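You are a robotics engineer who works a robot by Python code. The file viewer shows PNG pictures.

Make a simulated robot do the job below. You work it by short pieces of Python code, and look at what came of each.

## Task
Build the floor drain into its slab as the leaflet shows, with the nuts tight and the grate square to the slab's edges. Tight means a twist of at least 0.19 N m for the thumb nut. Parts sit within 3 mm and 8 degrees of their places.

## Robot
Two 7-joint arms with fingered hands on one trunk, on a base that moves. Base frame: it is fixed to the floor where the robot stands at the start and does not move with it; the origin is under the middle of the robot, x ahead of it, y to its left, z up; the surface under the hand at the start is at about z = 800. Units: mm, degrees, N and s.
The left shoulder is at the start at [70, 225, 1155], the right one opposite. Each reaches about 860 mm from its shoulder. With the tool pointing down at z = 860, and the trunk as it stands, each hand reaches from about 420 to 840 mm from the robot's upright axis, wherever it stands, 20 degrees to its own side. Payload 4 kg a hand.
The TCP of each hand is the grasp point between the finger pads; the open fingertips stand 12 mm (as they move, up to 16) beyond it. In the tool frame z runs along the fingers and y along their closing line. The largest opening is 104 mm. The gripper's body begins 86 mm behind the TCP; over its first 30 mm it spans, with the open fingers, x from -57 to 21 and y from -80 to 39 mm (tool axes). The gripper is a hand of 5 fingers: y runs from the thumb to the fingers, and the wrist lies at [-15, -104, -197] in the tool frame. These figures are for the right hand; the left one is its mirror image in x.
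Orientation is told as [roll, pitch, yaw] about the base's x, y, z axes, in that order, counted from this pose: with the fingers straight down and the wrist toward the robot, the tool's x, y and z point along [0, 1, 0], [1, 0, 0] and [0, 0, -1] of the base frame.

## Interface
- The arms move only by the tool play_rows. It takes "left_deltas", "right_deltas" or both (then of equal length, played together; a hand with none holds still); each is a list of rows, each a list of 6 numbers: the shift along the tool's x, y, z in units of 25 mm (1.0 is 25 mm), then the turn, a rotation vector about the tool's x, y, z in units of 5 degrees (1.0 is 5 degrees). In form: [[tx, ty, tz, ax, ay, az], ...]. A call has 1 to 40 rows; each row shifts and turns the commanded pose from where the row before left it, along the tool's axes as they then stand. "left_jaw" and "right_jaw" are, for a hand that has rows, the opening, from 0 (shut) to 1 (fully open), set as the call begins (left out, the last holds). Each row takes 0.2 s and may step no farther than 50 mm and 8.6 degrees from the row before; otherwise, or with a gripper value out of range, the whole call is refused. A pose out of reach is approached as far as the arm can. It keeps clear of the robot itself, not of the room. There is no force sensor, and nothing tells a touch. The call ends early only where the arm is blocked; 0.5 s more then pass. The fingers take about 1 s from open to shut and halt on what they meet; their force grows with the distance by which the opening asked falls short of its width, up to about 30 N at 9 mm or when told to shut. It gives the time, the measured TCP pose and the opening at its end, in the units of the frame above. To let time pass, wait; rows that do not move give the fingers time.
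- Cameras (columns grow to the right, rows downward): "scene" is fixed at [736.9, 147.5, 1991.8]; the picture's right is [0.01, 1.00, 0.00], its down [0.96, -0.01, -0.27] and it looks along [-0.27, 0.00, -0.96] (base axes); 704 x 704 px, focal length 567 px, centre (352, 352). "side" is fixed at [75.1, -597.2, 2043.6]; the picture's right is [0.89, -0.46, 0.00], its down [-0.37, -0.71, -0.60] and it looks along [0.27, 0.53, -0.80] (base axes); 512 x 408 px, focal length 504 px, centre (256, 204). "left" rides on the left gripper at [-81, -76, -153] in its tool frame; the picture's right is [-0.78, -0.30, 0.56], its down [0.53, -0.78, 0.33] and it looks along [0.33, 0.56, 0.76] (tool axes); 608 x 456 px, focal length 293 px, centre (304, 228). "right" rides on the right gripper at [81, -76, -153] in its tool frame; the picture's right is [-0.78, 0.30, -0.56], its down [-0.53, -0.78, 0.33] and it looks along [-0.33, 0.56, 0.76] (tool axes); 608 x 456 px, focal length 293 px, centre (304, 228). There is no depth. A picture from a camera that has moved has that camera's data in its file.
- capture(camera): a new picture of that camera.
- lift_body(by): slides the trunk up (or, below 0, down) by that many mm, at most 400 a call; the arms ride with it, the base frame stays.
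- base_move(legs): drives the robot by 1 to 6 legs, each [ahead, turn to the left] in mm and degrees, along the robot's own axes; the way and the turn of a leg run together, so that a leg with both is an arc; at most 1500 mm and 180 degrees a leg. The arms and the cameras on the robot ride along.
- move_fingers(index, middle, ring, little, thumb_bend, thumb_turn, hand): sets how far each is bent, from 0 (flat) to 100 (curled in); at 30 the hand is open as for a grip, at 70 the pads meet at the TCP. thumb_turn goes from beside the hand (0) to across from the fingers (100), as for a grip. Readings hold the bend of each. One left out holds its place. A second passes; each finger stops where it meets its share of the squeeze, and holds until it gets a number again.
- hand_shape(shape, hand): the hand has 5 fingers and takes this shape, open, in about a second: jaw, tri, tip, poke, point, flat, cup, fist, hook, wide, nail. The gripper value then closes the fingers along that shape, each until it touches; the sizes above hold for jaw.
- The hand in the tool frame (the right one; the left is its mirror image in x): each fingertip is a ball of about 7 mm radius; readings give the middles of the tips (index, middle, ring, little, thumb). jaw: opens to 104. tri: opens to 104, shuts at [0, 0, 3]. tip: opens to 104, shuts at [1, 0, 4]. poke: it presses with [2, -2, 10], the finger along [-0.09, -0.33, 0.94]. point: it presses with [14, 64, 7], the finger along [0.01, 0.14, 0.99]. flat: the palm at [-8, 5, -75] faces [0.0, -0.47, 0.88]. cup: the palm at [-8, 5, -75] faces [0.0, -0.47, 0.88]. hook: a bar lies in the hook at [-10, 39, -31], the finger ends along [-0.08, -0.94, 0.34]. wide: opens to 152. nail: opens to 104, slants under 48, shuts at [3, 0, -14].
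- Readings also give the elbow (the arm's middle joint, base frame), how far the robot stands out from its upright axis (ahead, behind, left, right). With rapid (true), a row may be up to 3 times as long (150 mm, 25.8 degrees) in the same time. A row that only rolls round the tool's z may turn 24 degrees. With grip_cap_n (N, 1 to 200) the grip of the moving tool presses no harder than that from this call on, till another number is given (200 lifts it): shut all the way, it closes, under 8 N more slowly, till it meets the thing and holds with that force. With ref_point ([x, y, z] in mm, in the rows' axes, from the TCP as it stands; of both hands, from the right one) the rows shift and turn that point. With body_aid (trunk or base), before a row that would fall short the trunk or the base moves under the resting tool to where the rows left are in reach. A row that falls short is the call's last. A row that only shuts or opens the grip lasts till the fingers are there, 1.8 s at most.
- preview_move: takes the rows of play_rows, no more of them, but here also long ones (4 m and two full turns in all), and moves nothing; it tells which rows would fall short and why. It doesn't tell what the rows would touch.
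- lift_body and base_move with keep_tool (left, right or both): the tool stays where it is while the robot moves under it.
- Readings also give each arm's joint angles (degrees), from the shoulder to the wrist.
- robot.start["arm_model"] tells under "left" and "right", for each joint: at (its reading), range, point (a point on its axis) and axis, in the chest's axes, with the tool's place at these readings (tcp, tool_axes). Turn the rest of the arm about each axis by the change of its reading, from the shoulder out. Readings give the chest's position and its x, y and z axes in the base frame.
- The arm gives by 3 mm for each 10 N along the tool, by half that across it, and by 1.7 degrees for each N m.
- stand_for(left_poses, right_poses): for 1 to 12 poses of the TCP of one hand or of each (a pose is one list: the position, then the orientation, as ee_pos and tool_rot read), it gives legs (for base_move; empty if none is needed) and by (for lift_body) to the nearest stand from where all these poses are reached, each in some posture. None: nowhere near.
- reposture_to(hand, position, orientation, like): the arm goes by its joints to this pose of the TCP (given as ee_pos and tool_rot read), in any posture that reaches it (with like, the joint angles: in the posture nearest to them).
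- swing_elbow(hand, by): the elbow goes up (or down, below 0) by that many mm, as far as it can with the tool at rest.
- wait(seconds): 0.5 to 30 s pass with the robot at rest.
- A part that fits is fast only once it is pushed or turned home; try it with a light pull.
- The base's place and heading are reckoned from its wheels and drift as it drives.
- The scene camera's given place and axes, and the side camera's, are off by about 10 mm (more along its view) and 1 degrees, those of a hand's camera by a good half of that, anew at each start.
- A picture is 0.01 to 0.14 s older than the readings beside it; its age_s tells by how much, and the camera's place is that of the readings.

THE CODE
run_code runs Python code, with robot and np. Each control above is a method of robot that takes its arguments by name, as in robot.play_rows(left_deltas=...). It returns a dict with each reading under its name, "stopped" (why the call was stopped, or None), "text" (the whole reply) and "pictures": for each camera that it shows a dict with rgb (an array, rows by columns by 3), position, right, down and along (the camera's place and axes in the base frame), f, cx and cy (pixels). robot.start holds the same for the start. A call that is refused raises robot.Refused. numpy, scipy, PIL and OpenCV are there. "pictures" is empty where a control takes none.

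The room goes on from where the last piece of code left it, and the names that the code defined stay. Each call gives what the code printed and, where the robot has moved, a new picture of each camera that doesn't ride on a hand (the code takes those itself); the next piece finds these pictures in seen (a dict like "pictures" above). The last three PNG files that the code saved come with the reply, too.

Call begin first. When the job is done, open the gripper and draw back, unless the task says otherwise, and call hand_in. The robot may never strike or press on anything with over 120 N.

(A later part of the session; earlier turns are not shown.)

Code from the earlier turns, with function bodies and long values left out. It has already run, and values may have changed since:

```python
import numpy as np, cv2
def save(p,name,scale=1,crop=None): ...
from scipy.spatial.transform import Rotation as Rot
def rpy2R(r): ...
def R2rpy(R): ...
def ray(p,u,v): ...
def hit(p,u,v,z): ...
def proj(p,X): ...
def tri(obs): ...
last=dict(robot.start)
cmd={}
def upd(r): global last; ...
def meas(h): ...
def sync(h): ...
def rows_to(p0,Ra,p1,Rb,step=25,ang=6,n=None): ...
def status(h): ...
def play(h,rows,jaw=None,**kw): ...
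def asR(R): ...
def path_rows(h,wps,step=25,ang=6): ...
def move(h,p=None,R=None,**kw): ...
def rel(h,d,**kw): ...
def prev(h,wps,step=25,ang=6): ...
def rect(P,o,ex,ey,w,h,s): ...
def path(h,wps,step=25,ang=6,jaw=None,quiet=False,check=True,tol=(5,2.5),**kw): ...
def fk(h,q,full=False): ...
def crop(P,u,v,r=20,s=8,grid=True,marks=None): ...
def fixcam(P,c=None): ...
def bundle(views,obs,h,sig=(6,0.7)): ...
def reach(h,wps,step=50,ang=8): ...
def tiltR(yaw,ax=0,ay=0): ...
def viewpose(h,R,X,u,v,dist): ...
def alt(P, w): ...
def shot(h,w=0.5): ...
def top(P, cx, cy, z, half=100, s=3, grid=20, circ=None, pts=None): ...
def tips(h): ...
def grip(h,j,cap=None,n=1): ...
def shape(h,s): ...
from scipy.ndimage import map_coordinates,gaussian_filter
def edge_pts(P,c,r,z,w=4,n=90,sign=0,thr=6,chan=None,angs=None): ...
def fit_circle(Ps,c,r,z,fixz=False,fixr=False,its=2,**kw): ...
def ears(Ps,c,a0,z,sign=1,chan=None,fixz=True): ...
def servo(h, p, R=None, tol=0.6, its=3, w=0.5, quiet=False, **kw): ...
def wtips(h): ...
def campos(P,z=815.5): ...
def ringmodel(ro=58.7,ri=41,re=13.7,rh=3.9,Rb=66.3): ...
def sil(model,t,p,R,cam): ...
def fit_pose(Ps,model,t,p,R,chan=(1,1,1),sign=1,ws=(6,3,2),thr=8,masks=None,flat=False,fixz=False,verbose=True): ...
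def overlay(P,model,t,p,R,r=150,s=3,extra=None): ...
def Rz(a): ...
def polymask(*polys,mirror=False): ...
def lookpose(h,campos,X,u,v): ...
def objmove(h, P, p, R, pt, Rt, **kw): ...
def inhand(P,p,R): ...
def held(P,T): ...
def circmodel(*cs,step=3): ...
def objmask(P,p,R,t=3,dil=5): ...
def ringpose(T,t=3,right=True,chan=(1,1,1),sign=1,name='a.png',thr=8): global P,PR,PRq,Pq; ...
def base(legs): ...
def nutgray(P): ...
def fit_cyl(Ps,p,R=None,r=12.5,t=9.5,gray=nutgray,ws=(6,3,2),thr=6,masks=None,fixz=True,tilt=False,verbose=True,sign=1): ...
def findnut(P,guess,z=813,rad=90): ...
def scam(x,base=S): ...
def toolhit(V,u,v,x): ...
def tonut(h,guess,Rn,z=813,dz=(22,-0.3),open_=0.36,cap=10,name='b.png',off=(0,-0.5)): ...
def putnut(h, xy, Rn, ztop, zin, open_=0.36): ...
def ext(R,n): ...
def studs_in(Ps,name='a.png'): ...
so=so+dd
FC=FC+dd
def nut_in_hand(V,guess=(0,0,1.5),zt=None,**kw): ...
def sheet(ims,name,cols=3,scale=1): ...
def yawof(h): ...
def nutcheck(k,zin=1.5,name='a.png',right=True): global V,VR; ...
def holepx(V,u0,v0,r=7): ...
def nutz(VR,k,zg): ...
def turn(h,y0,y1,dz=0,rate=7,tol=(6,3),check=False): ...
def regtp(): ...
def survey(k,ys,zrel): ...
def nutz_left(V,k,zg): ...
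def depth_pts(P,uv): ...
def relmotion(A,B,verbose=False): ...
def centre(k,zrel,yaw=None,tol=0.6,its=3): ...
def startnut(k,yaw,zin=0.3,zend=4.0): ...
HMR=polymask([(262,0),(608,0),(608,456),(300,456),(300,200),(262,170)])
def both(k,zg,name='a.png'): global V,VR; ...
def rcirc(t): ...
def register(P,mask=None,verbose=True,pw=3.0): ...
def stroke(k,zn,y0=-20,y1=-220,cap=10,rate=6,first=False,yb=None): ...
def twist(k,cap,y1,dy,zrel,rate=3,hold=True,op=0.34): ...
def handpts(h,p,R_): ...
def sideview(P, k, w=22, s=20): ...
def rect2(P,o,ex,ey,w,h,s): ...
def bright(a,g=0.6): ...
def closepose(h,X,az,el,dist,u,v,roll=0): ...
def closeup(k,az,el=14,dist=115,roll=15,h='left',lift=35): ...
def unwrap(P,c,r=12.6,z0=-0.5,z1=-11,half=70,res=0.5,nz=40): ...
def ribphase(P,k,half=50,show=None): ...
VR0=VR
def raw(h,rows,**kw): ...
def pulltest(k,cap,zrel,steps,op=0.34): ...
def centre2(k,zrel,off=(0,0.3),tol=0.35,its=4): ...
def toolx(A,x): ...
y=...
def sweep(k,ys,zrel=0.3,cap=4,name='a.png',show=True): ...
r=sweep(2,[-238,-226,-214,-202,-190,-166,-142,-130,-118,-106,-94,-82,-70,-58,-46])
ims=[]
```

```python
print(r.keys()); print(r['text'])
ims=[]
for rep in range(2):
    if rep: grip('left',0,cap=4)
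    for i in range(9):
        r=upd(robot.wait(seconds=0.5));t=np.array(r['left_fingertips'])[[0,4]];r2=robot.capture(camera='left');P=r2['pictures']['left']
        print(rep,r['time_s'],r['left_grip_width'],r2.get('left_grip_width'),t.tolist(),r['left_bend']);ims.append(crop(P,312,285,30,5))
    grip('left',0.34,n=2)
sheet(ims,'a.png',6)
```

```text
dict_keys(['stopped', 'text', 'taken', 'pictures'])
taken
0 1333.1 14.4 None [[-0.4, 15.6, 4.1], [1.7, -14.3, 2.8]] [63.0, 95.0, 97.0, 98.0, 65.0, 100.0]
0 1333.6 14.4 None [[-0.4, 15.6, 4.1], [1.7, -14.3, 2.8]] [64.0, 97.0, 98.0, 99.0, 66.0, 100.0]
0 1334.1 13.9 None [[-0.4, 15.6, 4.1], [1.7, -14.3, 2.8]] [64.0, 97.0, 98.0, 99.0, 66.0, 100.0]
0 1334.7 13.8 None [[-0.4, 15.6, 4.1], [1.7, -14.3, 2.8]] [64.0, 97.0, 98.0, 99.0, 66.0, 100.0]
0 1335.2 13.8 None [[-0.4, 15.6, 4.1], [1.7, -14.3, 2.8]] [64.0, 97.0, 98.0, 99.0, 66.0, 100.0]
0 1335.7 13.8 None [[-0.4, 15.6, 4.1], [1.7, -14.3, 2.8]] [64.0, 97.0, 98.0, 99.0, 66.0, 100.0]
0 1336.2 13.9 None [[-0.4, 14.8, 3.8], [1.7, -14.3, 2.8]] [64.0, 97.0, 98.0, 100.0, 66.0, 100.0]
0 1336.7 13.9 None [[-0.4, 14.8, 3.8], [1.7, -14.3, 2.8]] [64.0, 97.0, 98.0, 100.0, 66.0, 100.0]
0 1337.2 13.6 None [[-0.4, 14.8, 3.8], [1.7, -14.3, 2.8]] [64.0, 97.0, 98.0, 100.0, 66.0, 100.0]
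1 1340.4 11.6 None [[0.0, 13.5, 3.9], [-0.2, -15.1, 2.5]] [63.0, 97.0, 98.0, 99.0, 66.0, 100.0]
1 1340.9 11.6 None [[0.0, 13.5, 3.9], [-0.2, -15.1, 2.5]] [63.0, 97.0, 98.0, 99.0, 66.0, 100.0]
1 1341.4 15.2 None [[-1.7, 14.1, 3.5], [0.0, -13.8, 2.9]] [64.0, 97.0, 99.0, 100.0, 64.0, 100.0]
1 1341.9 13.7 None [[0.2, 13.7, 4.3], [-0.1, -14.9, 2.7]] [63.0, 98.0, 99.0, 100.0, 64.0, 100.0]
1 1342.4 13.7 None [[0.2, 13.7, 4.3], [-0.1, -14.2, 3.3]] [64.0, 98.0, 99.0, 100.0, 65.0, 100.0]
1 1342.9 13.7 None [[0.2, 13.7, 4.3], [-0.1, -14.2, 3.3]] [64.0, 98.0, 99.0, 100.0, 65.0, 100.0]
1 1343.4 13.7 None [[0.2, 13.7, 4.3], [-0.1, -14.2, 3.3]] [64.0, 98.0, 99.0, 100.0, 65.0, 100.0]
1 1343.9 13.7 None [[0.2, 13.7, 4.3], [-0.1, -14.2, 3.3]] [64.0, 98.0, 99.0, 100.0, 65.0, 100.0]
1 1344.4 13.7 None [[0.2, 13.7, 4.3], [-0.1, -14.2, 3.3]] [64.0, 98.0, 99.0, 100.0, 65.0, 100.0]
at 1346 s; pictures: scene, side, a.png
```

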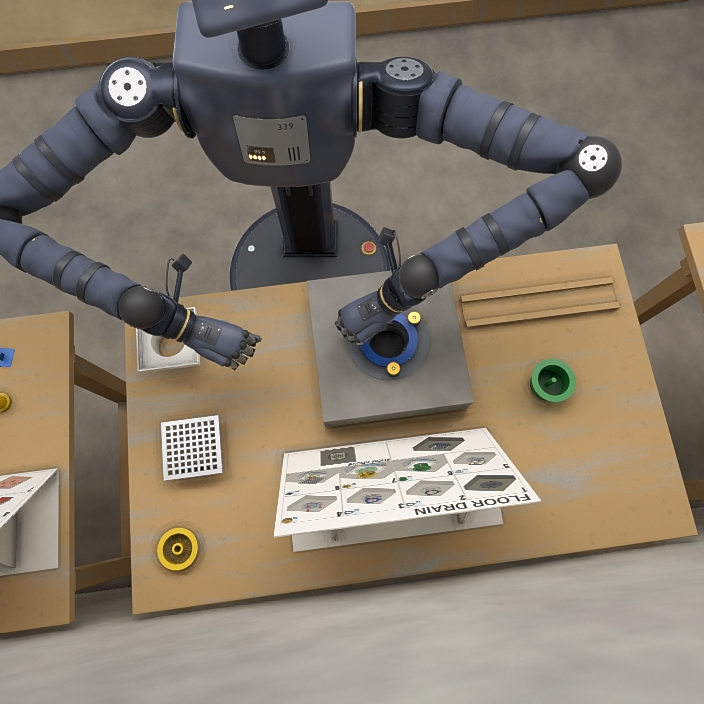

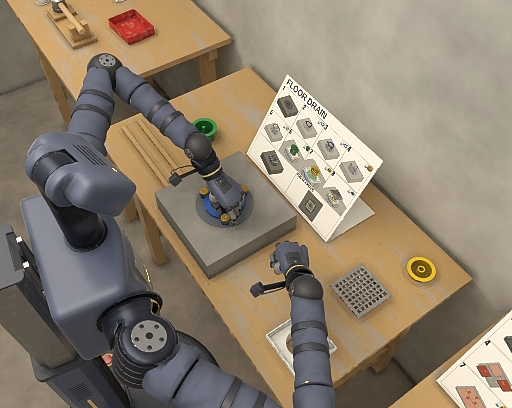

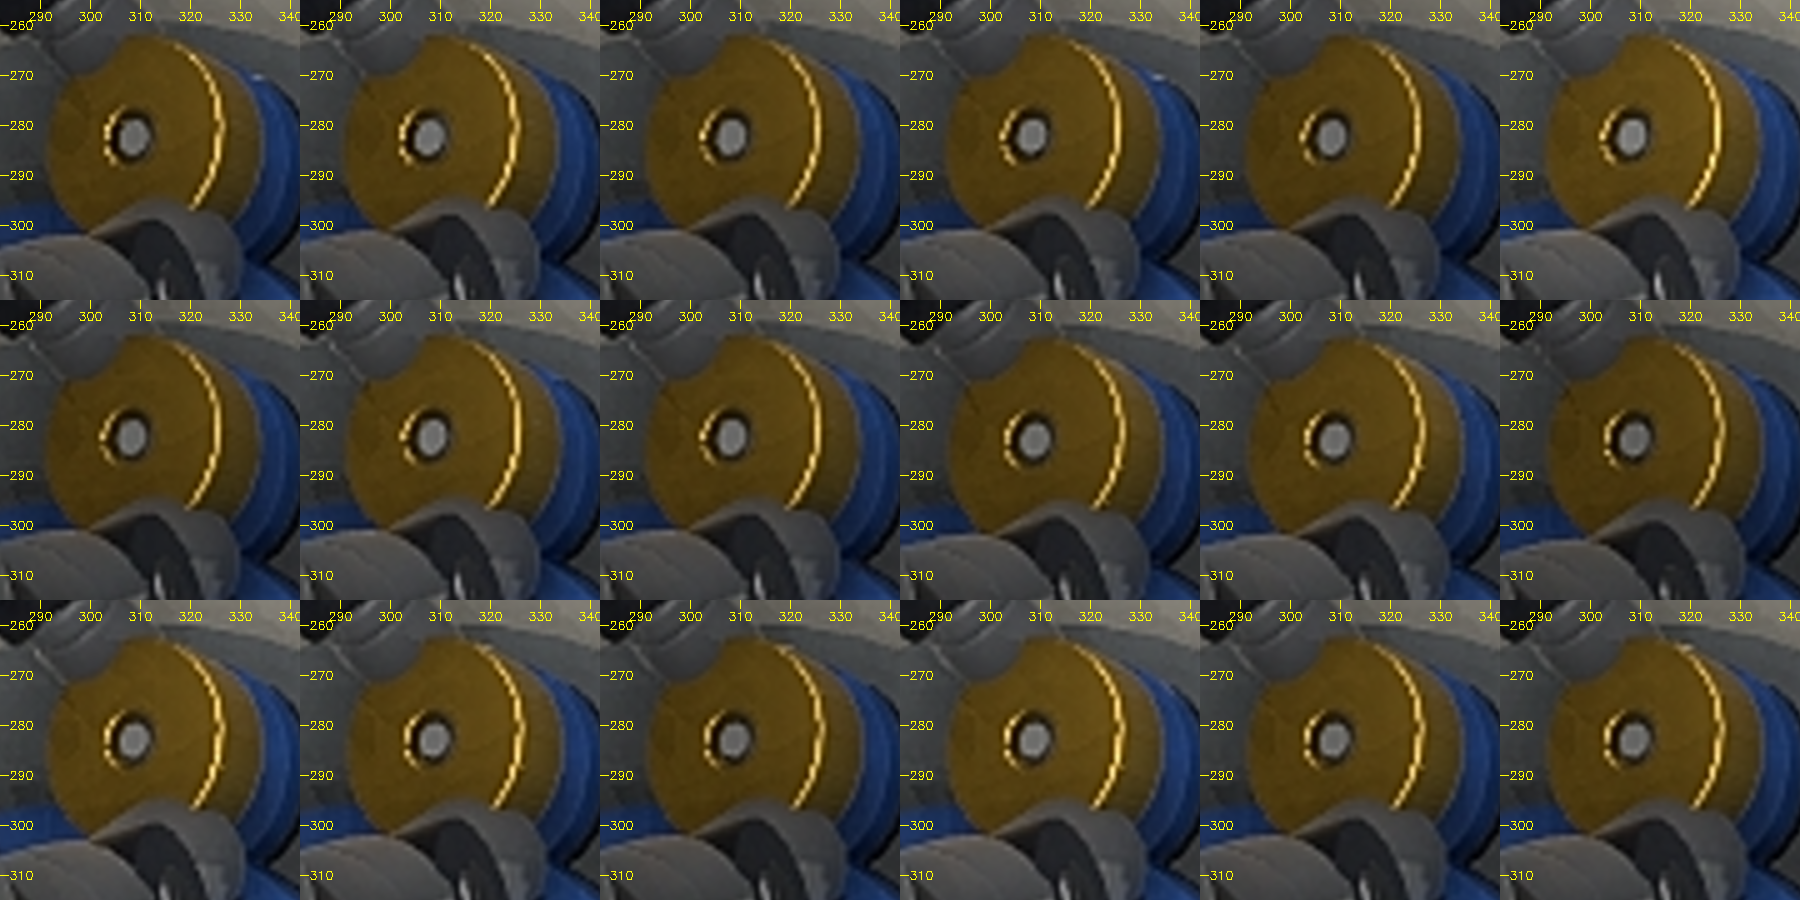

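```python
ims=[]
for zr in (3.0,1.8,0.6):
    V=centre2(2,zr,off=(-0.5,0),tol=0.5,its=3);F=shot('left',0.5)
    for rep in range(4):
        grip('left',0,cap=4);A=shot('left',1.0);t=A['tips'][[0,4]]
        print(zr,(V['tp']-so[2]).round(1),last['left_grip_width'],t.tolist(),round(np.linalg.norm(t[0]-t[1]),1),toolx(F,relmotion(F,A)));ims.append(crop(A,312,285,36,6))
        grip('left',0.34,n=2)
sheet(ims,'a.png',4)
```

```text
3.0 [ 1.2 -0.2  2.9] 19.0 [[1.1, 17.2, 4.5], [0.3, -18.3, 3.3]] 35.5 [ 0.25  0.68  0.24 -0.05 -0.04  0.03]
3.0 [ 1.2 -0.2  2.9] 20.6 [[0.0, 16.1, 3.8], [0.0, -17.8, 3.3]] 33.9 [ 0.34  0.54 -0.54 -0.02 -0.02  0.01]
3.0 [ 1.2 -0.2  2.9] 16.3 [[0.7, 15.8, 5.4], [-0.2, -18.4, 2.9]] 34.3 [ 0.23  1.04 -1.1   0.01 -0.02 -0.  ]
3.0 [ 1.2 -0.2  2.9] 17.9 [[0.2, 17.6, 3.4], [-0.4, -17.7, 2.7]] 35.3 [ 0.54  0.91 -0.37 -0.03 -0.03  0.03]
1.8 [-0.1  0.3  2.7] 21.2 [[0.2, 16.6, 3.1], [0.1, -18.4, 2.5]] 35.0 [ 0.39  0.27  0.66 -0.02 -0.01  0.05]
1.8 [-0.1  0.3  2.7] 16.6 [[0.1, 16.1, 4.3], [0.3, -17.7, 2.9]] 33.8 [ 0.38  0.4   0.68 -0.06 -0.03  0.07]
1.8 [-0.1  0.3  2.7] 21.1 [[-0.5, 16.3, 3.6], [0.2, -18.8, 2.9]] 35.1 [ 0.39  0.69  0.51 -0.07 -0.    0.06]
1.8 [-0.1  0.3  2.7] 17.2 [[-0.5, 16.3, 5.6], [0.2, -18.8, 3.5]] 35.2 [ 0.43  0.96  0.48 -0.08  0.01  0.07]
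0.6 [0.2 0.7 0.2] 15.6 [[-0.9, 12.4, 4.0], [0.0, -16.2, 2.0]] 28.7 [ 0.37  0.05  0.2  -0.04  0.    0.04]
0.6 [0.2 0.7 0.2] 18.4 [[-1.3, 13.0, 3.6], [0.1, -17.6, 3.3]] 30.6 [ 0.48  0.24 -0.1  -0.04 -0.07  0.07]
0.6 [0.2 0.7 0.2] 15.7 [[-0.8, 12.2, 4.5], [0.0, -15.9, 2.8]] 28.2 [ 0.51  0.76  0.14 -0.05  0.01  0.  ]
0.6 [0.2 0.7 0.2] 19.1 [[0.1, 14.6, 4.3], [-0.6, -19.3, 2.3]] 34.0 [ 0.33  0.57  0.13 -0.04 -0.03  0.04]
at 1409 s; pictures: scene, side, a.png
```

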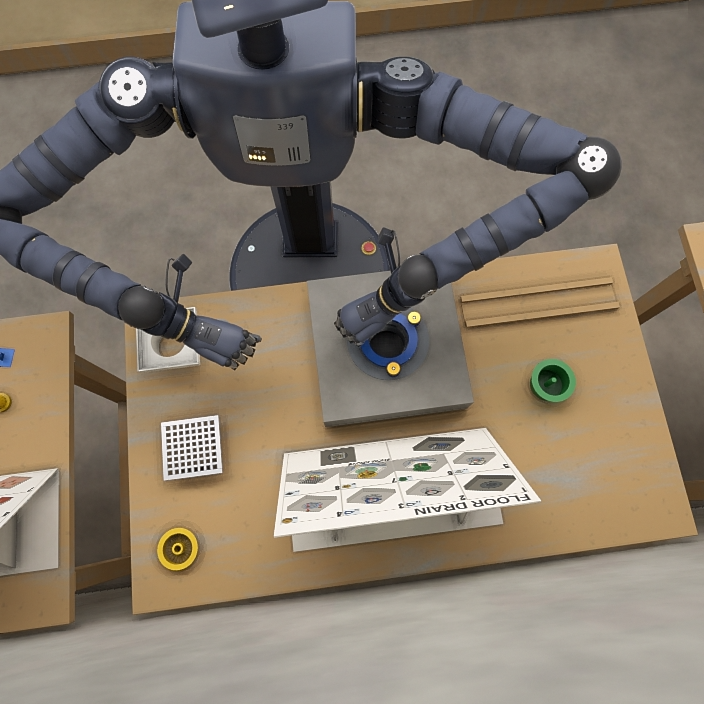

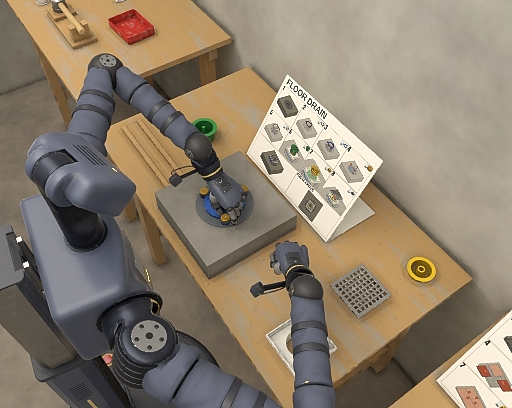

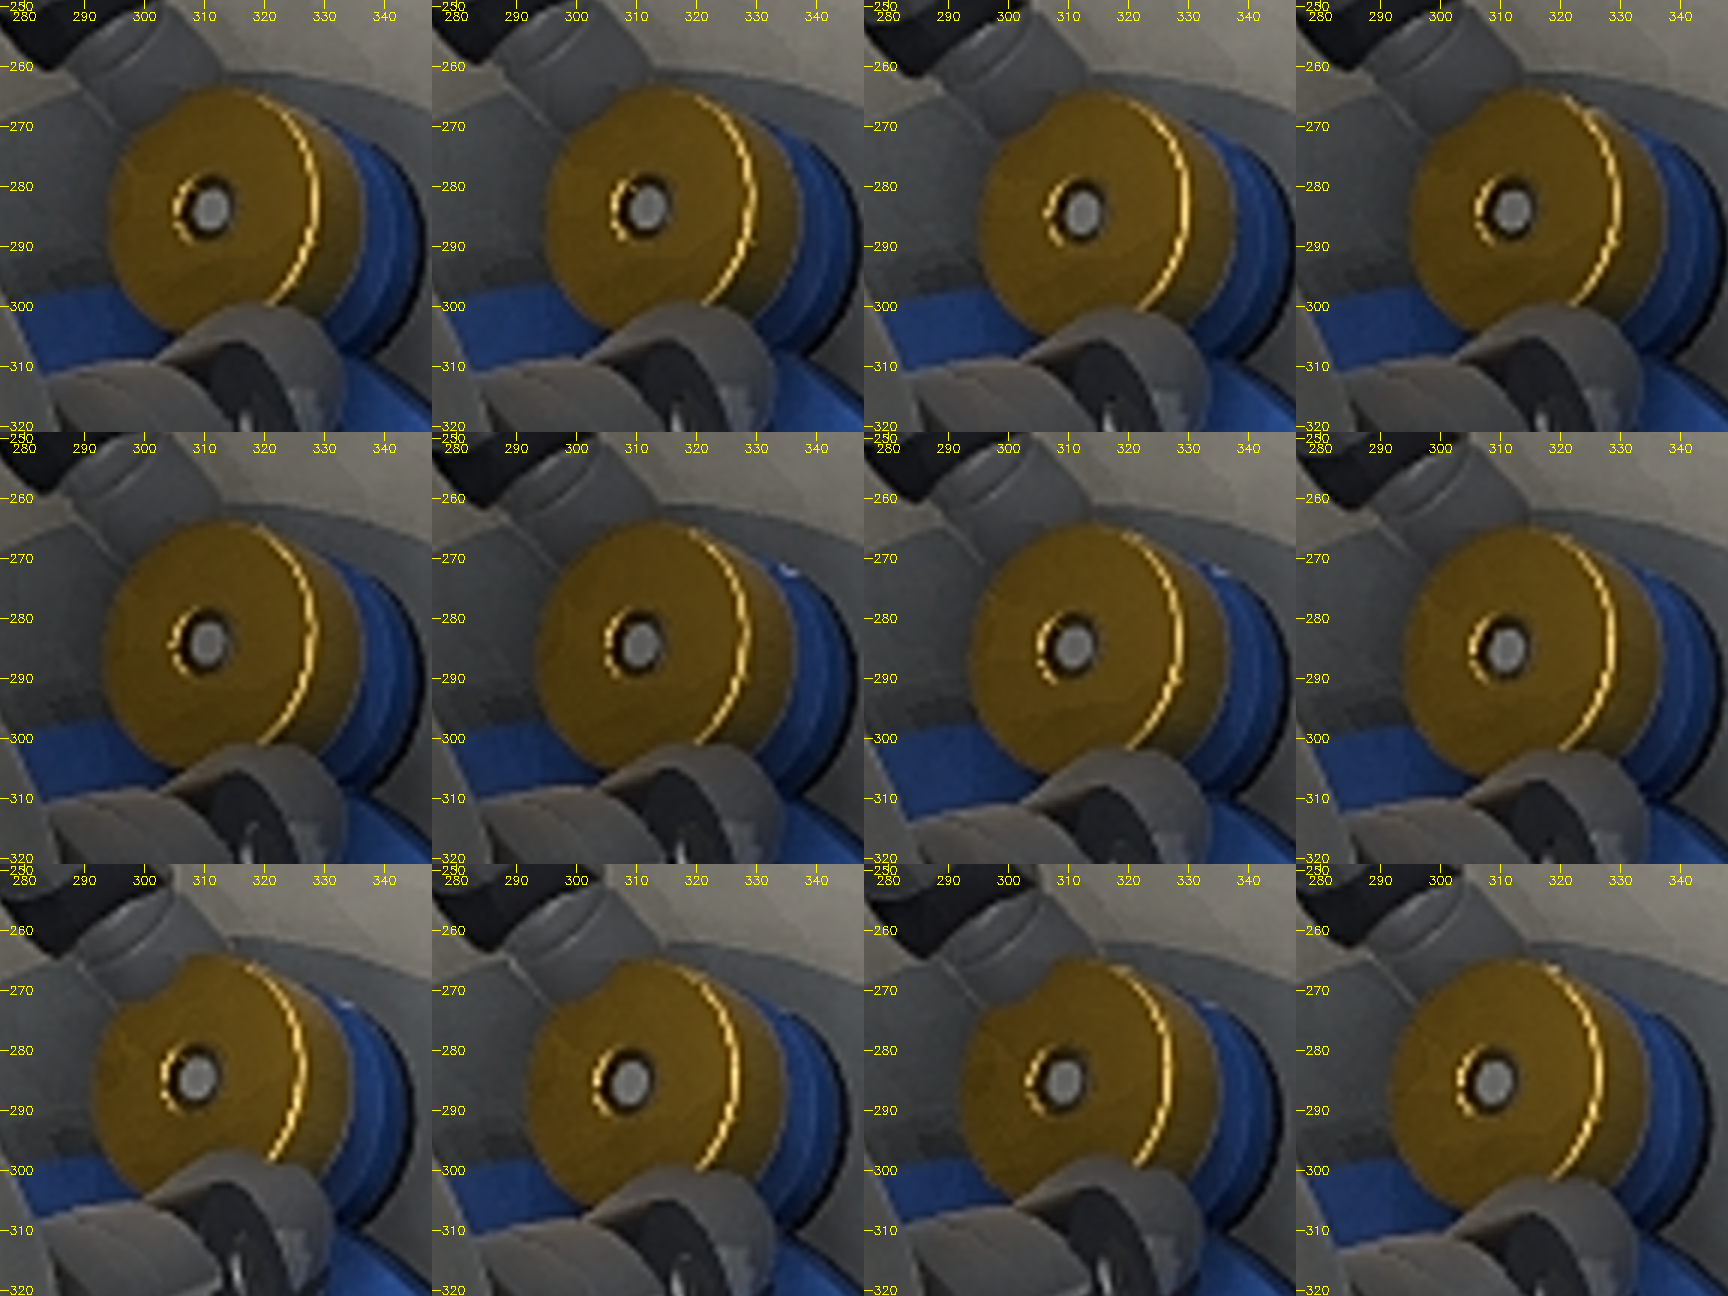

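```python
def curyaw():
    y=yawof('left');return y-360 if y>60 else y
def hard(k,zr,caps,dy,rate=3,off=(-0.5,0),y0=None,name='a.png',op=0.34,dz=0):
    if y0 is not None and abs(curyaw()-y0)>0.1: turn('left',curyaw(),y0,rate=7)
    V=centre2(k,zr,off=off,tol=0.5,its=3);F=shot('left',0.5);ims=[F];print('start',(V['tp']-so[k]).round(1))
    for cap in caps:
        grip('left',0,cap=cap);A=shot('left',0.5);x=relmotion(F,A)
        print(' cap',cap,toolx(F,x),A['tips'][[0,4]].tolist())
        if np.linalg.norm(x[:3])>3: break
    ims.append(A)
    if np.linalg.norm(x[:3])<=3 and dy:
        y=curyaw();turn('left',y,y+dy,dz=dz,rate=rate,tol=(9,4))
    A1=shot('left',0);A2=shot('left',1.5);ims+=[A2]
    grip('left',op,n=2);B=shot('left',1.5);ims.append(B)
    x1=relmotion(B,A1);x2=relmotion(B,A2)
    print(' held-free at once',toolx(B,x1),'settled',toolx(B,x2),'=> %.2f / %.2f Nm'%(x1[5]/1.7,x2[5]/1.7),A2['tips'][[0,4]].tolist())
    if name: sheet([crop(W,312,285,40,6) for W in ims],name,4)
    return ims
ims=hard(2,2.0,(4,10,16,22),-20)
ims=hard(2,2.0,(4,10,16,22,30),-20,name='b.png')
```

```text
start [1.2 0.1 1.8]
 cap 4 [-0.07  0.27  0.06 -0.04 -0.    0.05] [[-0.1, 16.0, 4.7], [0.3, -18.9, 2.9]]
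 cap 10 [ 0.03 -0.04  0.27 -0.07  0.06  0.06] [[-0.3, 15.6, 3.7], [-0.5, -17.9, 2.5]]
 cap 16 [-8.29 -1.5  -0.43  0.28 -0.36  0.03] [[-5.7, 10.8, 4.8], [4.5, -16.0, 2.3]]
 held-free at once [-7.38 -2.11 -0.52  0.22 -0.52  0.11] settled [-4.71 -0.4   0.04  0.04 -0.37  0.36] => -0.07 / -0.21 Nm [[-1.6, 11.1, 4.5], [-6.2, -14.7, 1.9]]
start [-0.3  0.7  2.8]
 cap 4 [ 0.14 -0.02  0.15 -0.02  0.01  0.  ] [[0.0, 15.5, 4.3], [-0.3, -18.7, 3.7]]
 cap 10 [ 0.61  0.05  0.16 -0.03  0.02 -0.02] [[0.0, 14.6, 4.1], [-0.4, -17.8, 3.1]]
 cap 16 [ 1.24  0.14  0.45 -0.04  0.07 -0.03] [[-0.7, 15.1, 3.9], [1.2, -17.6, 2.2]]
 cap 22 [ 2.17 -0.12  0.88 -0.11  0.06  0.03] [[-0.7, 15.1, 3.9], [1.3, -16.4, 2.6]]
 cap 30 [ 3.18 -0.06  1.08 -0.14  0.11 -0.01] [[-0.4, 13.7, 4.3], [2.0, -14.5, 2.3]]
 held-free at once [ 3.08 -0.02  1.04 -0.13  0.13 -0.01] settled [ 4.51 -0.17  1.44 -0.18  0.16  0.05] => 0.01 / -0.03 Nm [[-0.4, 13.7, 4.3], [0.7, -15.2, 1.7]]
at 1439 s; pictures: scene, side, a.png, b.png
```

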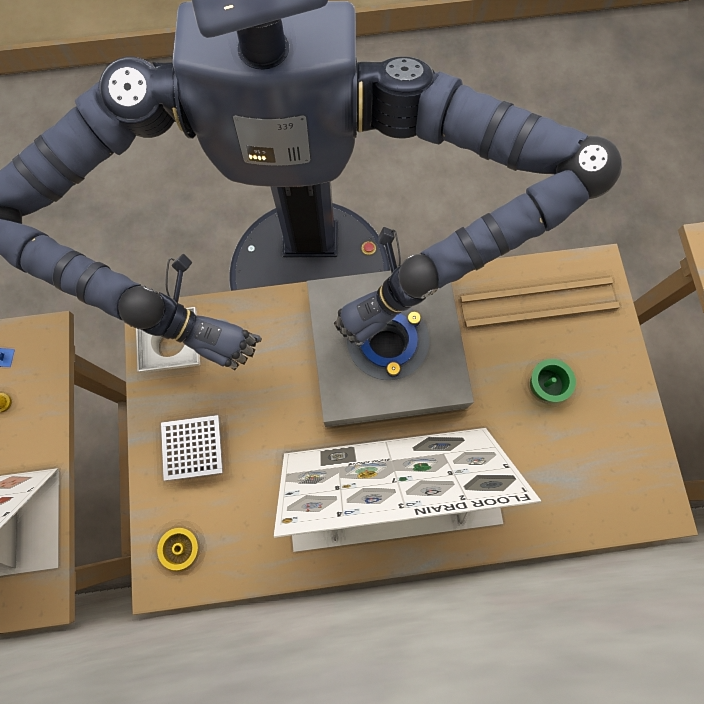

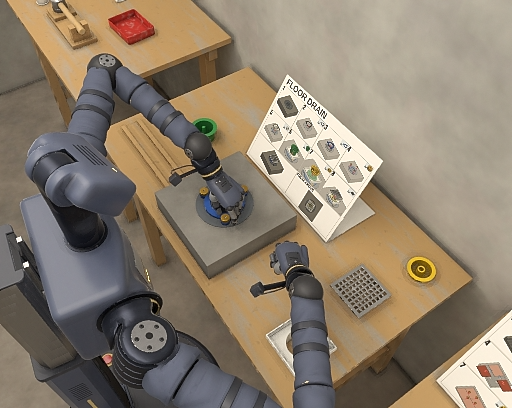

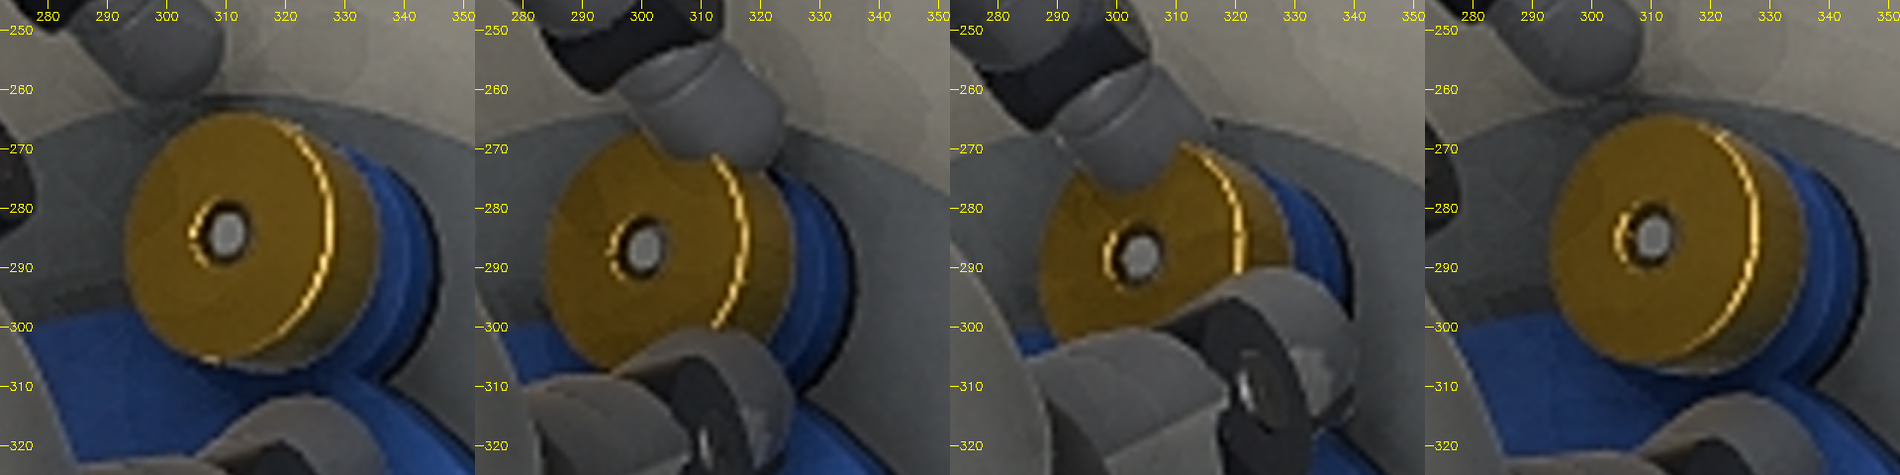

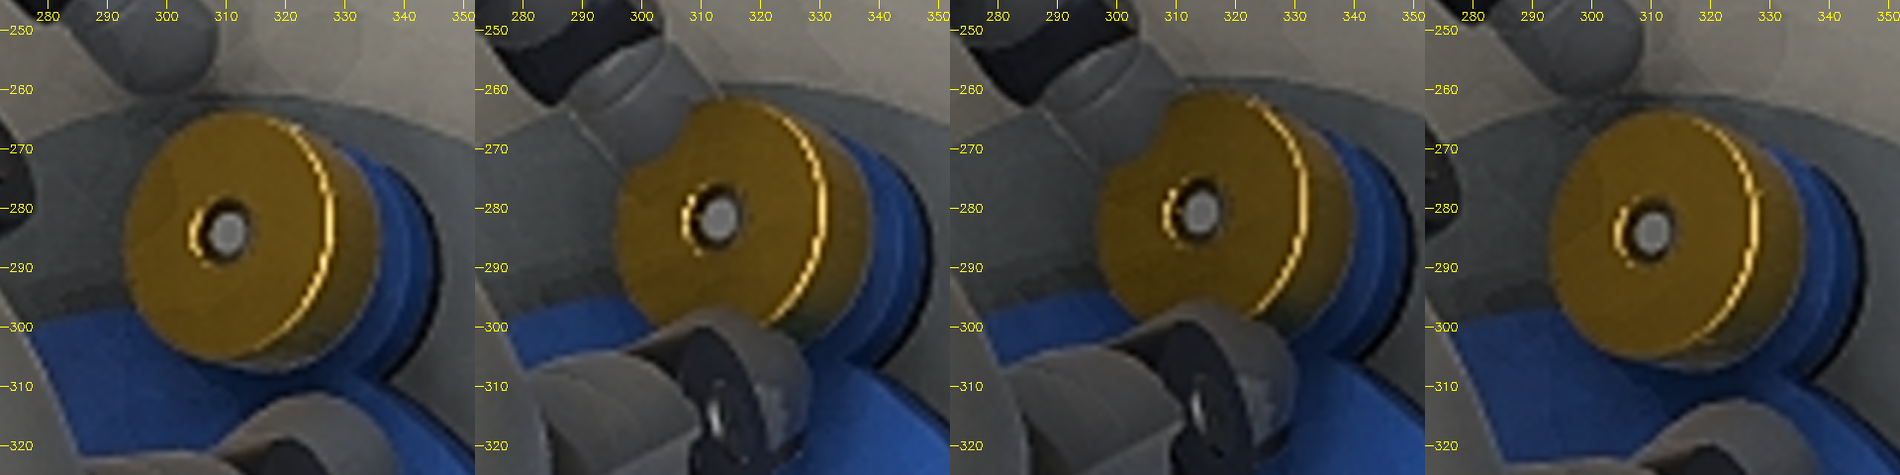

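```python
def avgshot(h,n=6,w=0.5):
    P=shot(h,w);a=np.asarray(P['rgb']).astype(float);m=a.mean()
    for i in range(n-1):
        b=np.asarray(robot.capture(camera=h)['pictures'][h]['rgb']).astype(float);a+=b*m/b.mean()
    P=dict(P);P['rgbf']=a/n;P['rgb']=np.clip(a/n+0.5,0,255).astype(np.uint8);return P
VR=register(avgshot('right',8),HMR)
u,v=proj(VR,so[2]+[0,0,-4])
c=VR['rgbf'][int(v)-20:int(v)+20,int(u)-20:int(u)+20,0]
c=c-gaussian_filter(c,2.0)
save(np.clip(128+cv2.resize(c,None,fx=20,fy=20,interpolation=cv2.INTER_CUBIC)*15,0,255).astype(np.uint8),'a.png')
```

```text
reg [ 1.59 -1.59 -1.05] 93 0.23
at 1439 s; pictures: scene, side, a.png
```

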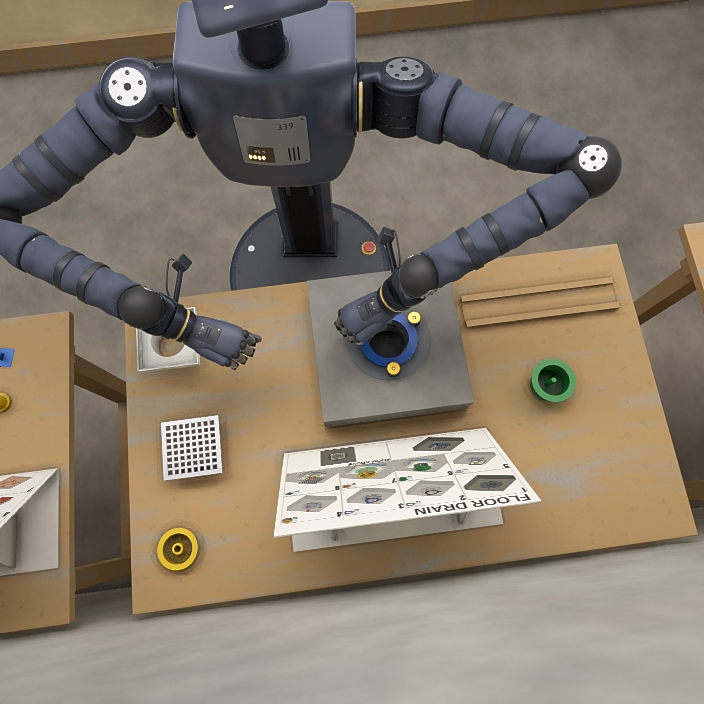

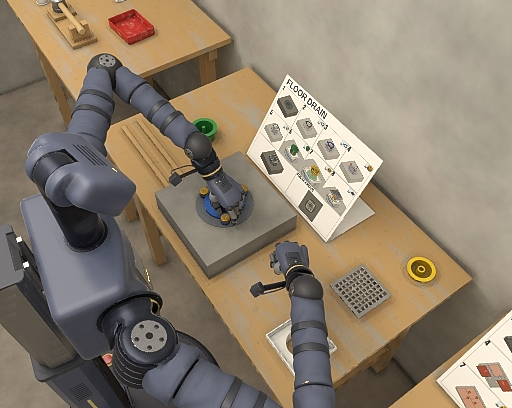

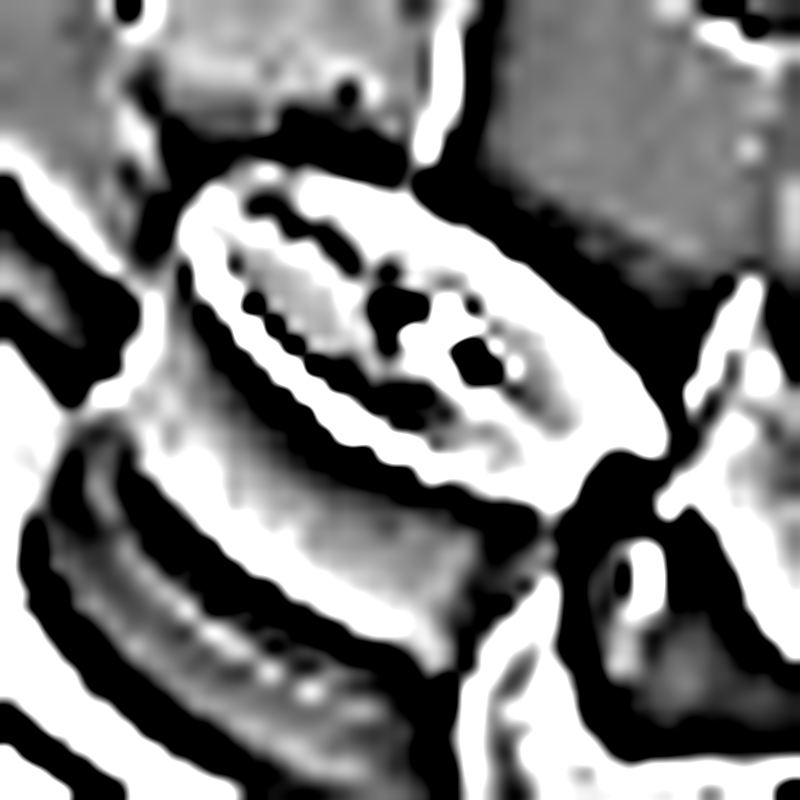

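```python
import itertools
def fistpts(h):
    g=np.array(list(itertools.product(np.linspace(-58,28,4),np.linspace(-52,41,4),np.linspace(-129,-12,4))))
    s=np.array([[1,0,0],[-1,0,0],[0,1,0],[0,-1,0],[0,0,1],[0,0,-1]],float)
    g=np.vstack([g,np.array([-15,-104,-197])+48*s,np.array([-15,-78,-160])+45*s,np.array([81,-76,-153])+25*s])
    if h=='left': g=g*[-1,1,1]
    return g
FP=fistpts('right')
def clear_right(p,R,k):
    W=p+FP@R.T;d=W-so[k];r=np.hypot(d[:,0],d[:,1]);z=d[:,2]
    need=np.where(z<25,45,np.where(z<120,80,100))
    c1=(r-need).min()
    loc=(W[:,:2]-FC[:2])@Rz(7.7)[:2,:2];ons=(np.abs(loc)<150).all(1)
    c2=np.min(np.where(ons,W[:,2]-np.where(np.hypot(*loc.T)<95,900,875),W[:,2]-865))
    return c1,c2
cands=[]
for az,el,dist,u,v,roll in itertools.product((60,75,90,105),(12,20,28),(140,160,180,200),(50,110),(100,230,330),range(-120,121,15)):
    p,R,c=closepose('right',so[2]+[0,0,-4],az,el,dist,u,v,roll)
    c1,c2=clear_right(p,R,2)
    if c1>30 and c2>18: cands.append((dist,az,el,u,v,roll,c1,c2,p,R))
print(len(cands))
cands.sort(key=lambda c:(c[0],Rot.from_matrix(c[9]@cmd['right'][1].T).magnitude()))
n=0
for c in cands[:60]:
    ok=reach('right',[(c[8]+[0,-80,30],c[9]),(c[8],None)])[0]
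    if ok: print(c[:6],np.round(c[6:8]),c[8].round(),R2rpy(c[9]).round(),round(np.degrees(Rot.from_matrix(c[9]@cmd['right'][1].T).magnitude())));n+=1
    if n>12: break
```

```text
3
(200, 90, 28, 50, 230, 90) [31. 19.] [508.  98. 920.] [ 12. -44.  60.] 27
(200, 75, 28, 50, 230, 90) [31. 19.] [490.  67. 920.] [ 12. -44.  45.] 33
(200, 60, 28, 50, 230, 90) [31. 19.] [466.  41. 920.] [ 12. -44.  30.] 43
at 1439 s; pictures: scene, side
```

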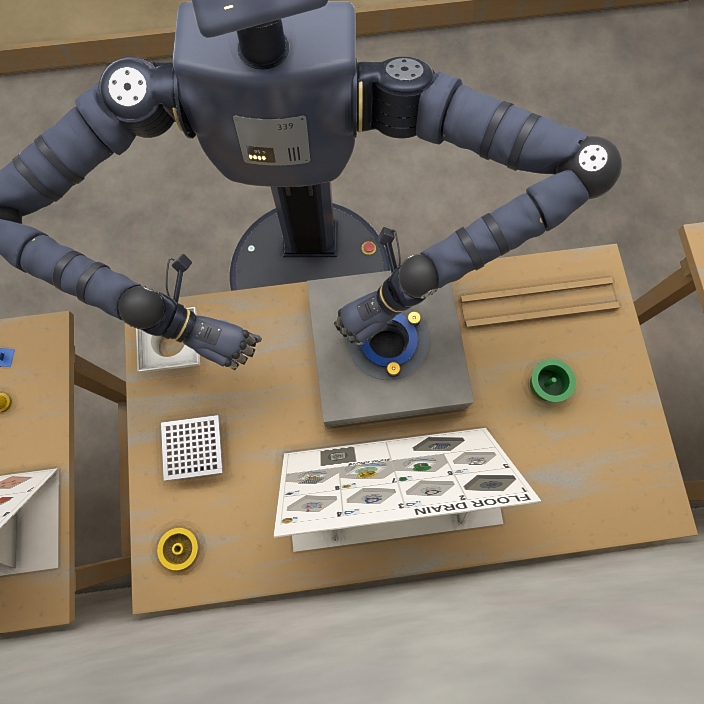

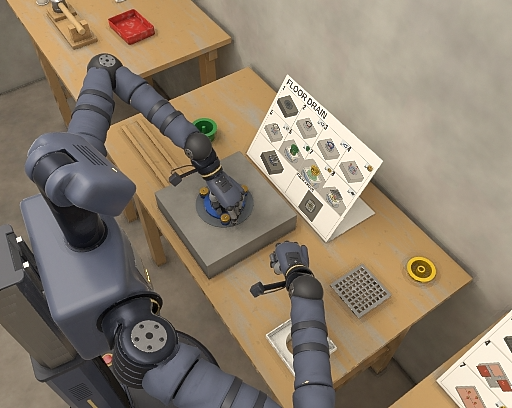

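```python
turn('left',curyaw(),-160,rate=7)
p,R,c=closepose('right',so[2]+[0,0,-4],72,29,200,50,230,90);print(p,c,clear_right(p,R,2))
path('right',[(p+[0,-70,30],R),(p+[0,0,12],None),(p,None)],step=15)
VR=register(avgshot('right',8,1.0),None)
u,v=proj(VR,so[2]+[0,0,-4]);print(u,v)
save(VR['rgb'],'b.png')
def ribs(P,k,half=45,c=None,z0=-2,z1=-9):
    Q=dict(P);Q['rgb']=P.get('rgbf',P['rgb'])
    if c is None: c,_=fit_cyl([P],so[k]+[0,0,1.0],t=11,r=12.6,ws=(6,3,2),verbose=False,fixz=True)
    an,im=unwrap(Q,c,half=half,z0=z0,z1=z1);g=im[...,:2].mean(2);pr=g.mean(0);hp=pr-gaussian_filter(pr,14);w=np.hanning(len(an))
    f=[(hp*w*np.exp(-1j*np.radians(an)*18*n)).sum()/w.sum()*2 for n in (1,2)]
    v=g-gaussian_filter(g,(0,14));v=np.clip(128+v*30,0,255).astype(np.uint8)
    ph=[round(float(-np.degrees(np.angle(x))/18/(n+1)%(20/(n+1))),1) for n,x in enumerate(f)]
    v=cv2.resize(np.dstack([v]*3),None,fx=4,fy=3,interpolation=cv2.INTER_CUBIC)
    for i,a in enumerate(an):
        if a%20==0: cv2.putText(v,'%d'%a,(i*4-10,14),0,0.45,(255,255,0),1);cv2.line(v,(i*4,16),(i*4,28),(255,0,0),1)
    return v,np.abs(f).round(2),ph,c
v_,amp,ph,cR=ribs(VR,2);print(amp,ph,cR-so[2])
sheet([crop(dict(VR,rgb=bright(VR['rgb'])),u,v,45,8),v_],'a.png',2)
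```

```text
[486.07  61.63 920.7 ] [326.29 -18.46 989.96] (np.float64(30.872808977328447), np.float64(20.462406459718864))
right t=1444.9 pos [484.2  63.4 922.5] rot [11.3, -43.5, 42.7] err [-1.87  1.77  1.8 ] [0.2  0.1  0.25] w 0.0 stop None
reg [ 0.65 -0.59 -0.68] 77 0.44
51.73487165388255 238.15177028418248
[0.85 0.81] [3.9, 3.0] [-0.35 -0.44  1.  ]
at 1446 s; pictures: scene, side, b.png, a.png
```

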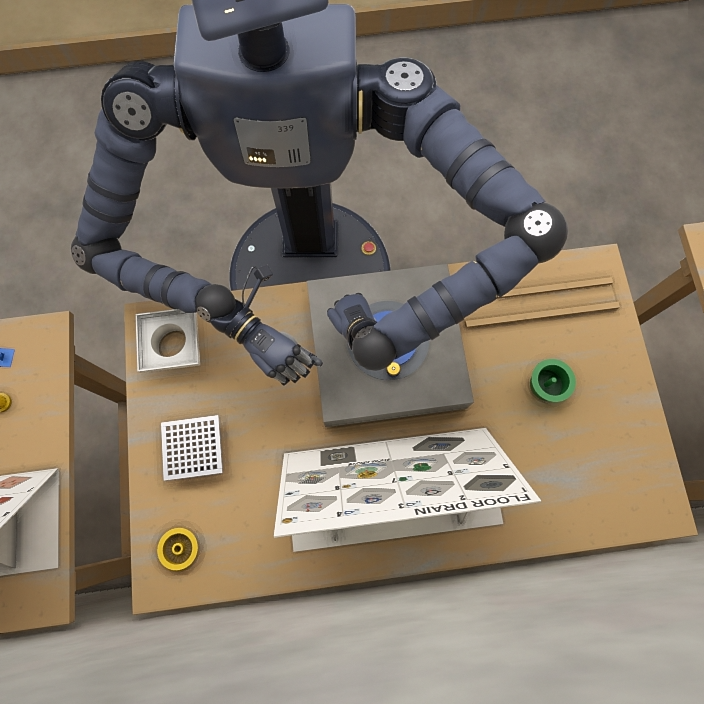

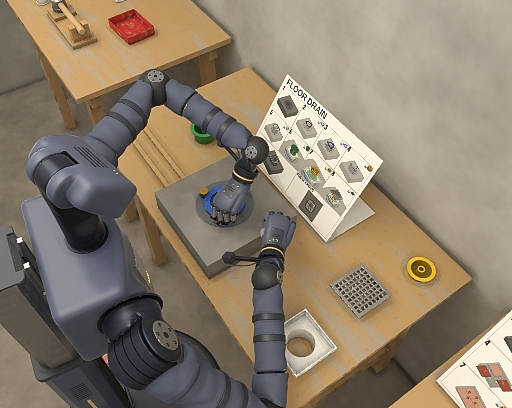

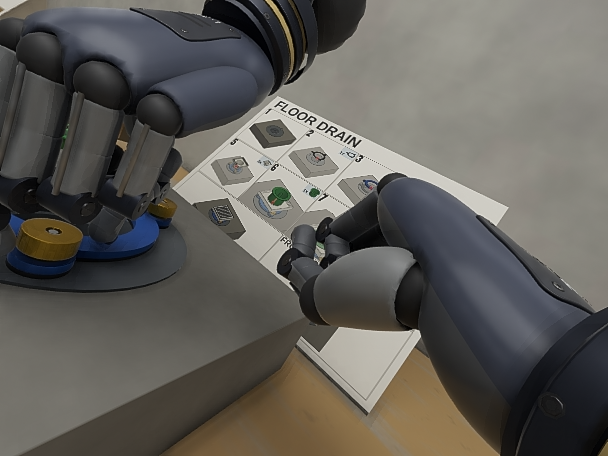

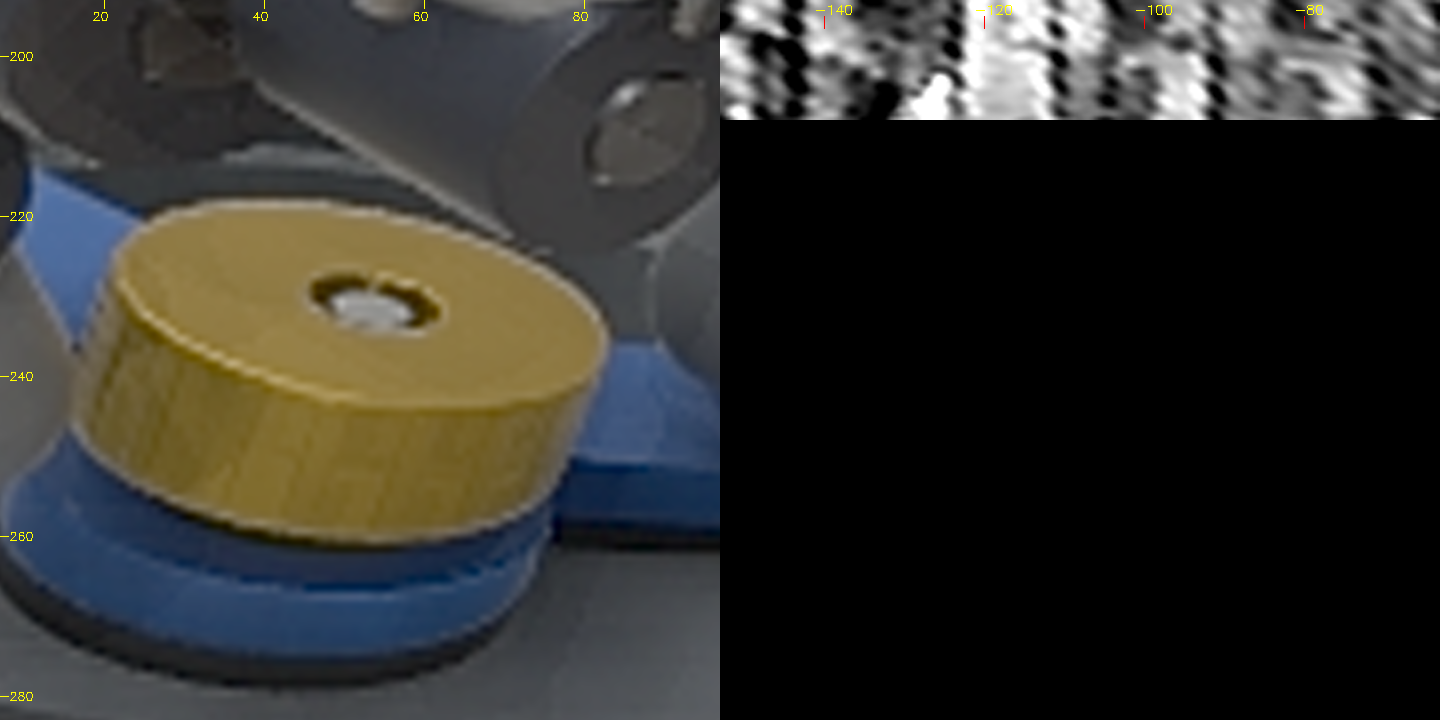

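```python
def strip(P,c,half=50,z0=-1.5,z1=-9.5):
    Q=dict(P);Q['rgb']=P.get('rgbf',P['rgb'])
    an,im=unwrap(Q,c,half=half,z0=z0,z1=z1);g=np.log(im[...,:2].mean(2)+5)
    hp=g-gaussian_filter(g,(0,7));pr=np.median(hp,0)
    # matched filter: two thin dark lines 7 degrees apart, every 20 degrees
    ph=np.arange(0,20,0.25);w=np.minimum(1,(half-np.abs(an-an.mean()))/12)
    def tmpl(p):
        t=sum(-np.exp(-0.5*(((an-p-o+10)%20-10)/1.1)**2) for o in (0,7));return t-t.mean()
    sc=np.array([(np.clip(pr,-0.04,0.04)*w*tmpl(p)).sum() for p in ph])
    v=np.clip(128+(g-gaussian_filter(g,(0,14)))*2200,0,255).astype(np.uint8)
    v=cv2.resize(np.dstack([v]*3),None,fx=4,fy=2,interpolation=cv2.INTER_CUBIC)
    p=ph[sc.argmax()]
    for i,a in enumerate(an):
        if a%20==0: cv2.putText(v,'%d'%a,(i*4-10,14),0,0.45,(255,255,0),1)
        if abs((a-p+10)%20-10)<0.26 or abs((a-p-7+10)%20-10)<0.26: cv2.line(v,(i*4,68),(i*4,79),(255,0,0),2)
    s2=sc[np.abs((ph-p+10)%20-10)>3].max()
    return p,round(sc.max(),2),round(s2,2),v
STR=[]
def look(tag=''):
    global VR
    P=avgshot('right',6,0)
    for kk in ('position','right','down','along','tp'): P[kk]=VR0[kk]
    VR=P
    c,_=fit_cyl([P],cR,t=11,r=12.6,ws=(3,2),verbose=False,fixz=True)
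    p,s,s2,v=strip(P,c);cv2.putText(v,tag,(5,50),0,0.6,(0,255,0),2);STR.append(v)
    print('   RIB',tag,'phase',p,'score',s,s2,'c',(c-cR).round(2));return p
VR0=VR;look('start')
def twist2(k,zr,caps,dy,rate,off=(-0.5,0),y0=None,op=0.34,ymid=None):
    if y0 is not None and abs(curyaw()-y0)>0.1: turn('left',curyaw(),y0,rate=8)
    V=centre2(k,zr,off=off,tol=0.5,its=3);F=shot('left',0.5)
    for cap in caps:
        grip('left',0,cap=cap)
    A=shot('left',0.5);x=relmotion(F,A);sel=[0,4] if last['left_shape']=='tip' else [0,1,4]
    print('start',(V['tp']-so[k]).round(1),'cap',cap,'shift',toolx(F,x)[:3],A['tips'][sel].tolist())
    if np.linalg.norm(x[:3])<=3 and dy:
        y=curyaw();turn('left',y,y+dy,rate=rate,tol=(9,4))
    else: print('no twist')
    A1=shot('left',0)
    grip('left',op,n=2);B=shot('left',1.0);x1=relmotion(B,A1)
    print('   held-free',toolx(B,x1),A1['tips'][sel].tolist())
    return A,A1,B
o=twist2(2,2.0,(4,),-7,3.5,y0=-155);look('cap4 -7')
o=twist2(2,2.0,(4,),-7,3.5,y0=-155);look('cap4 -7')
o=twist2(2,2.0,(4,10),-7,3.5,y0=-155);look('cap10 -7')
sheet(STR,'a.png',1)
```

```text
RIB start phase 9.0 score 0.62 0.17 c [-0.19 -0.45 -0.  ]
start [ 0.6 -0.6  1.4] cap 4 shift [ 0.1  -0.18 -0.53] [[-0.4, 16.1, 4.3], [0.7, -18.5, 2.9]]
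   held-free [ 0.49 -0.05 -0.11  0.18  0.21  0.09] [[-0.1, 17.4, 3.0], [-1.6, -18.6, 3.3]]
   RIB cap4 -7 phase 9.5 score 0.59 0.26 c [-0.22 -0.48 -0.  ]
start [-0.  -0.8  2.3] cap 4 shift [0.04 0.08 0.31] [[0.1, 15.4, 5.0], [-0.3, -18.4, 2.7]]
   held-free [ 0.69  0.31  0.53 -0.21 -0.4   0.03] [[0.1, 15.4, 5.0], [-0.3, -18.4, 2.7]]
   RIB cap4 -7 phase 9.0 score 0.73 0.3 c [-0.2  -0.53 -0.  ]
start [ 1.2 -0.1  2.7] cap 10 shift [0.89 0.2  0.01] [[-2.2, 16.4, 4.7], [-0.9, -18.0, 2.5]]
   held-free [ 1.28  0.87 -0.37  0.9  -0.03 -0.07] [[-2.2, 16.4, 4.7], [-1.7, -17.7, 3.1]]
   RIB cap10 -7 phase 9.0 score 0.71 0.3 c [ 0.15  0.3  -0.  ]
at 1479 s; pictures: scene, side, a.png
```

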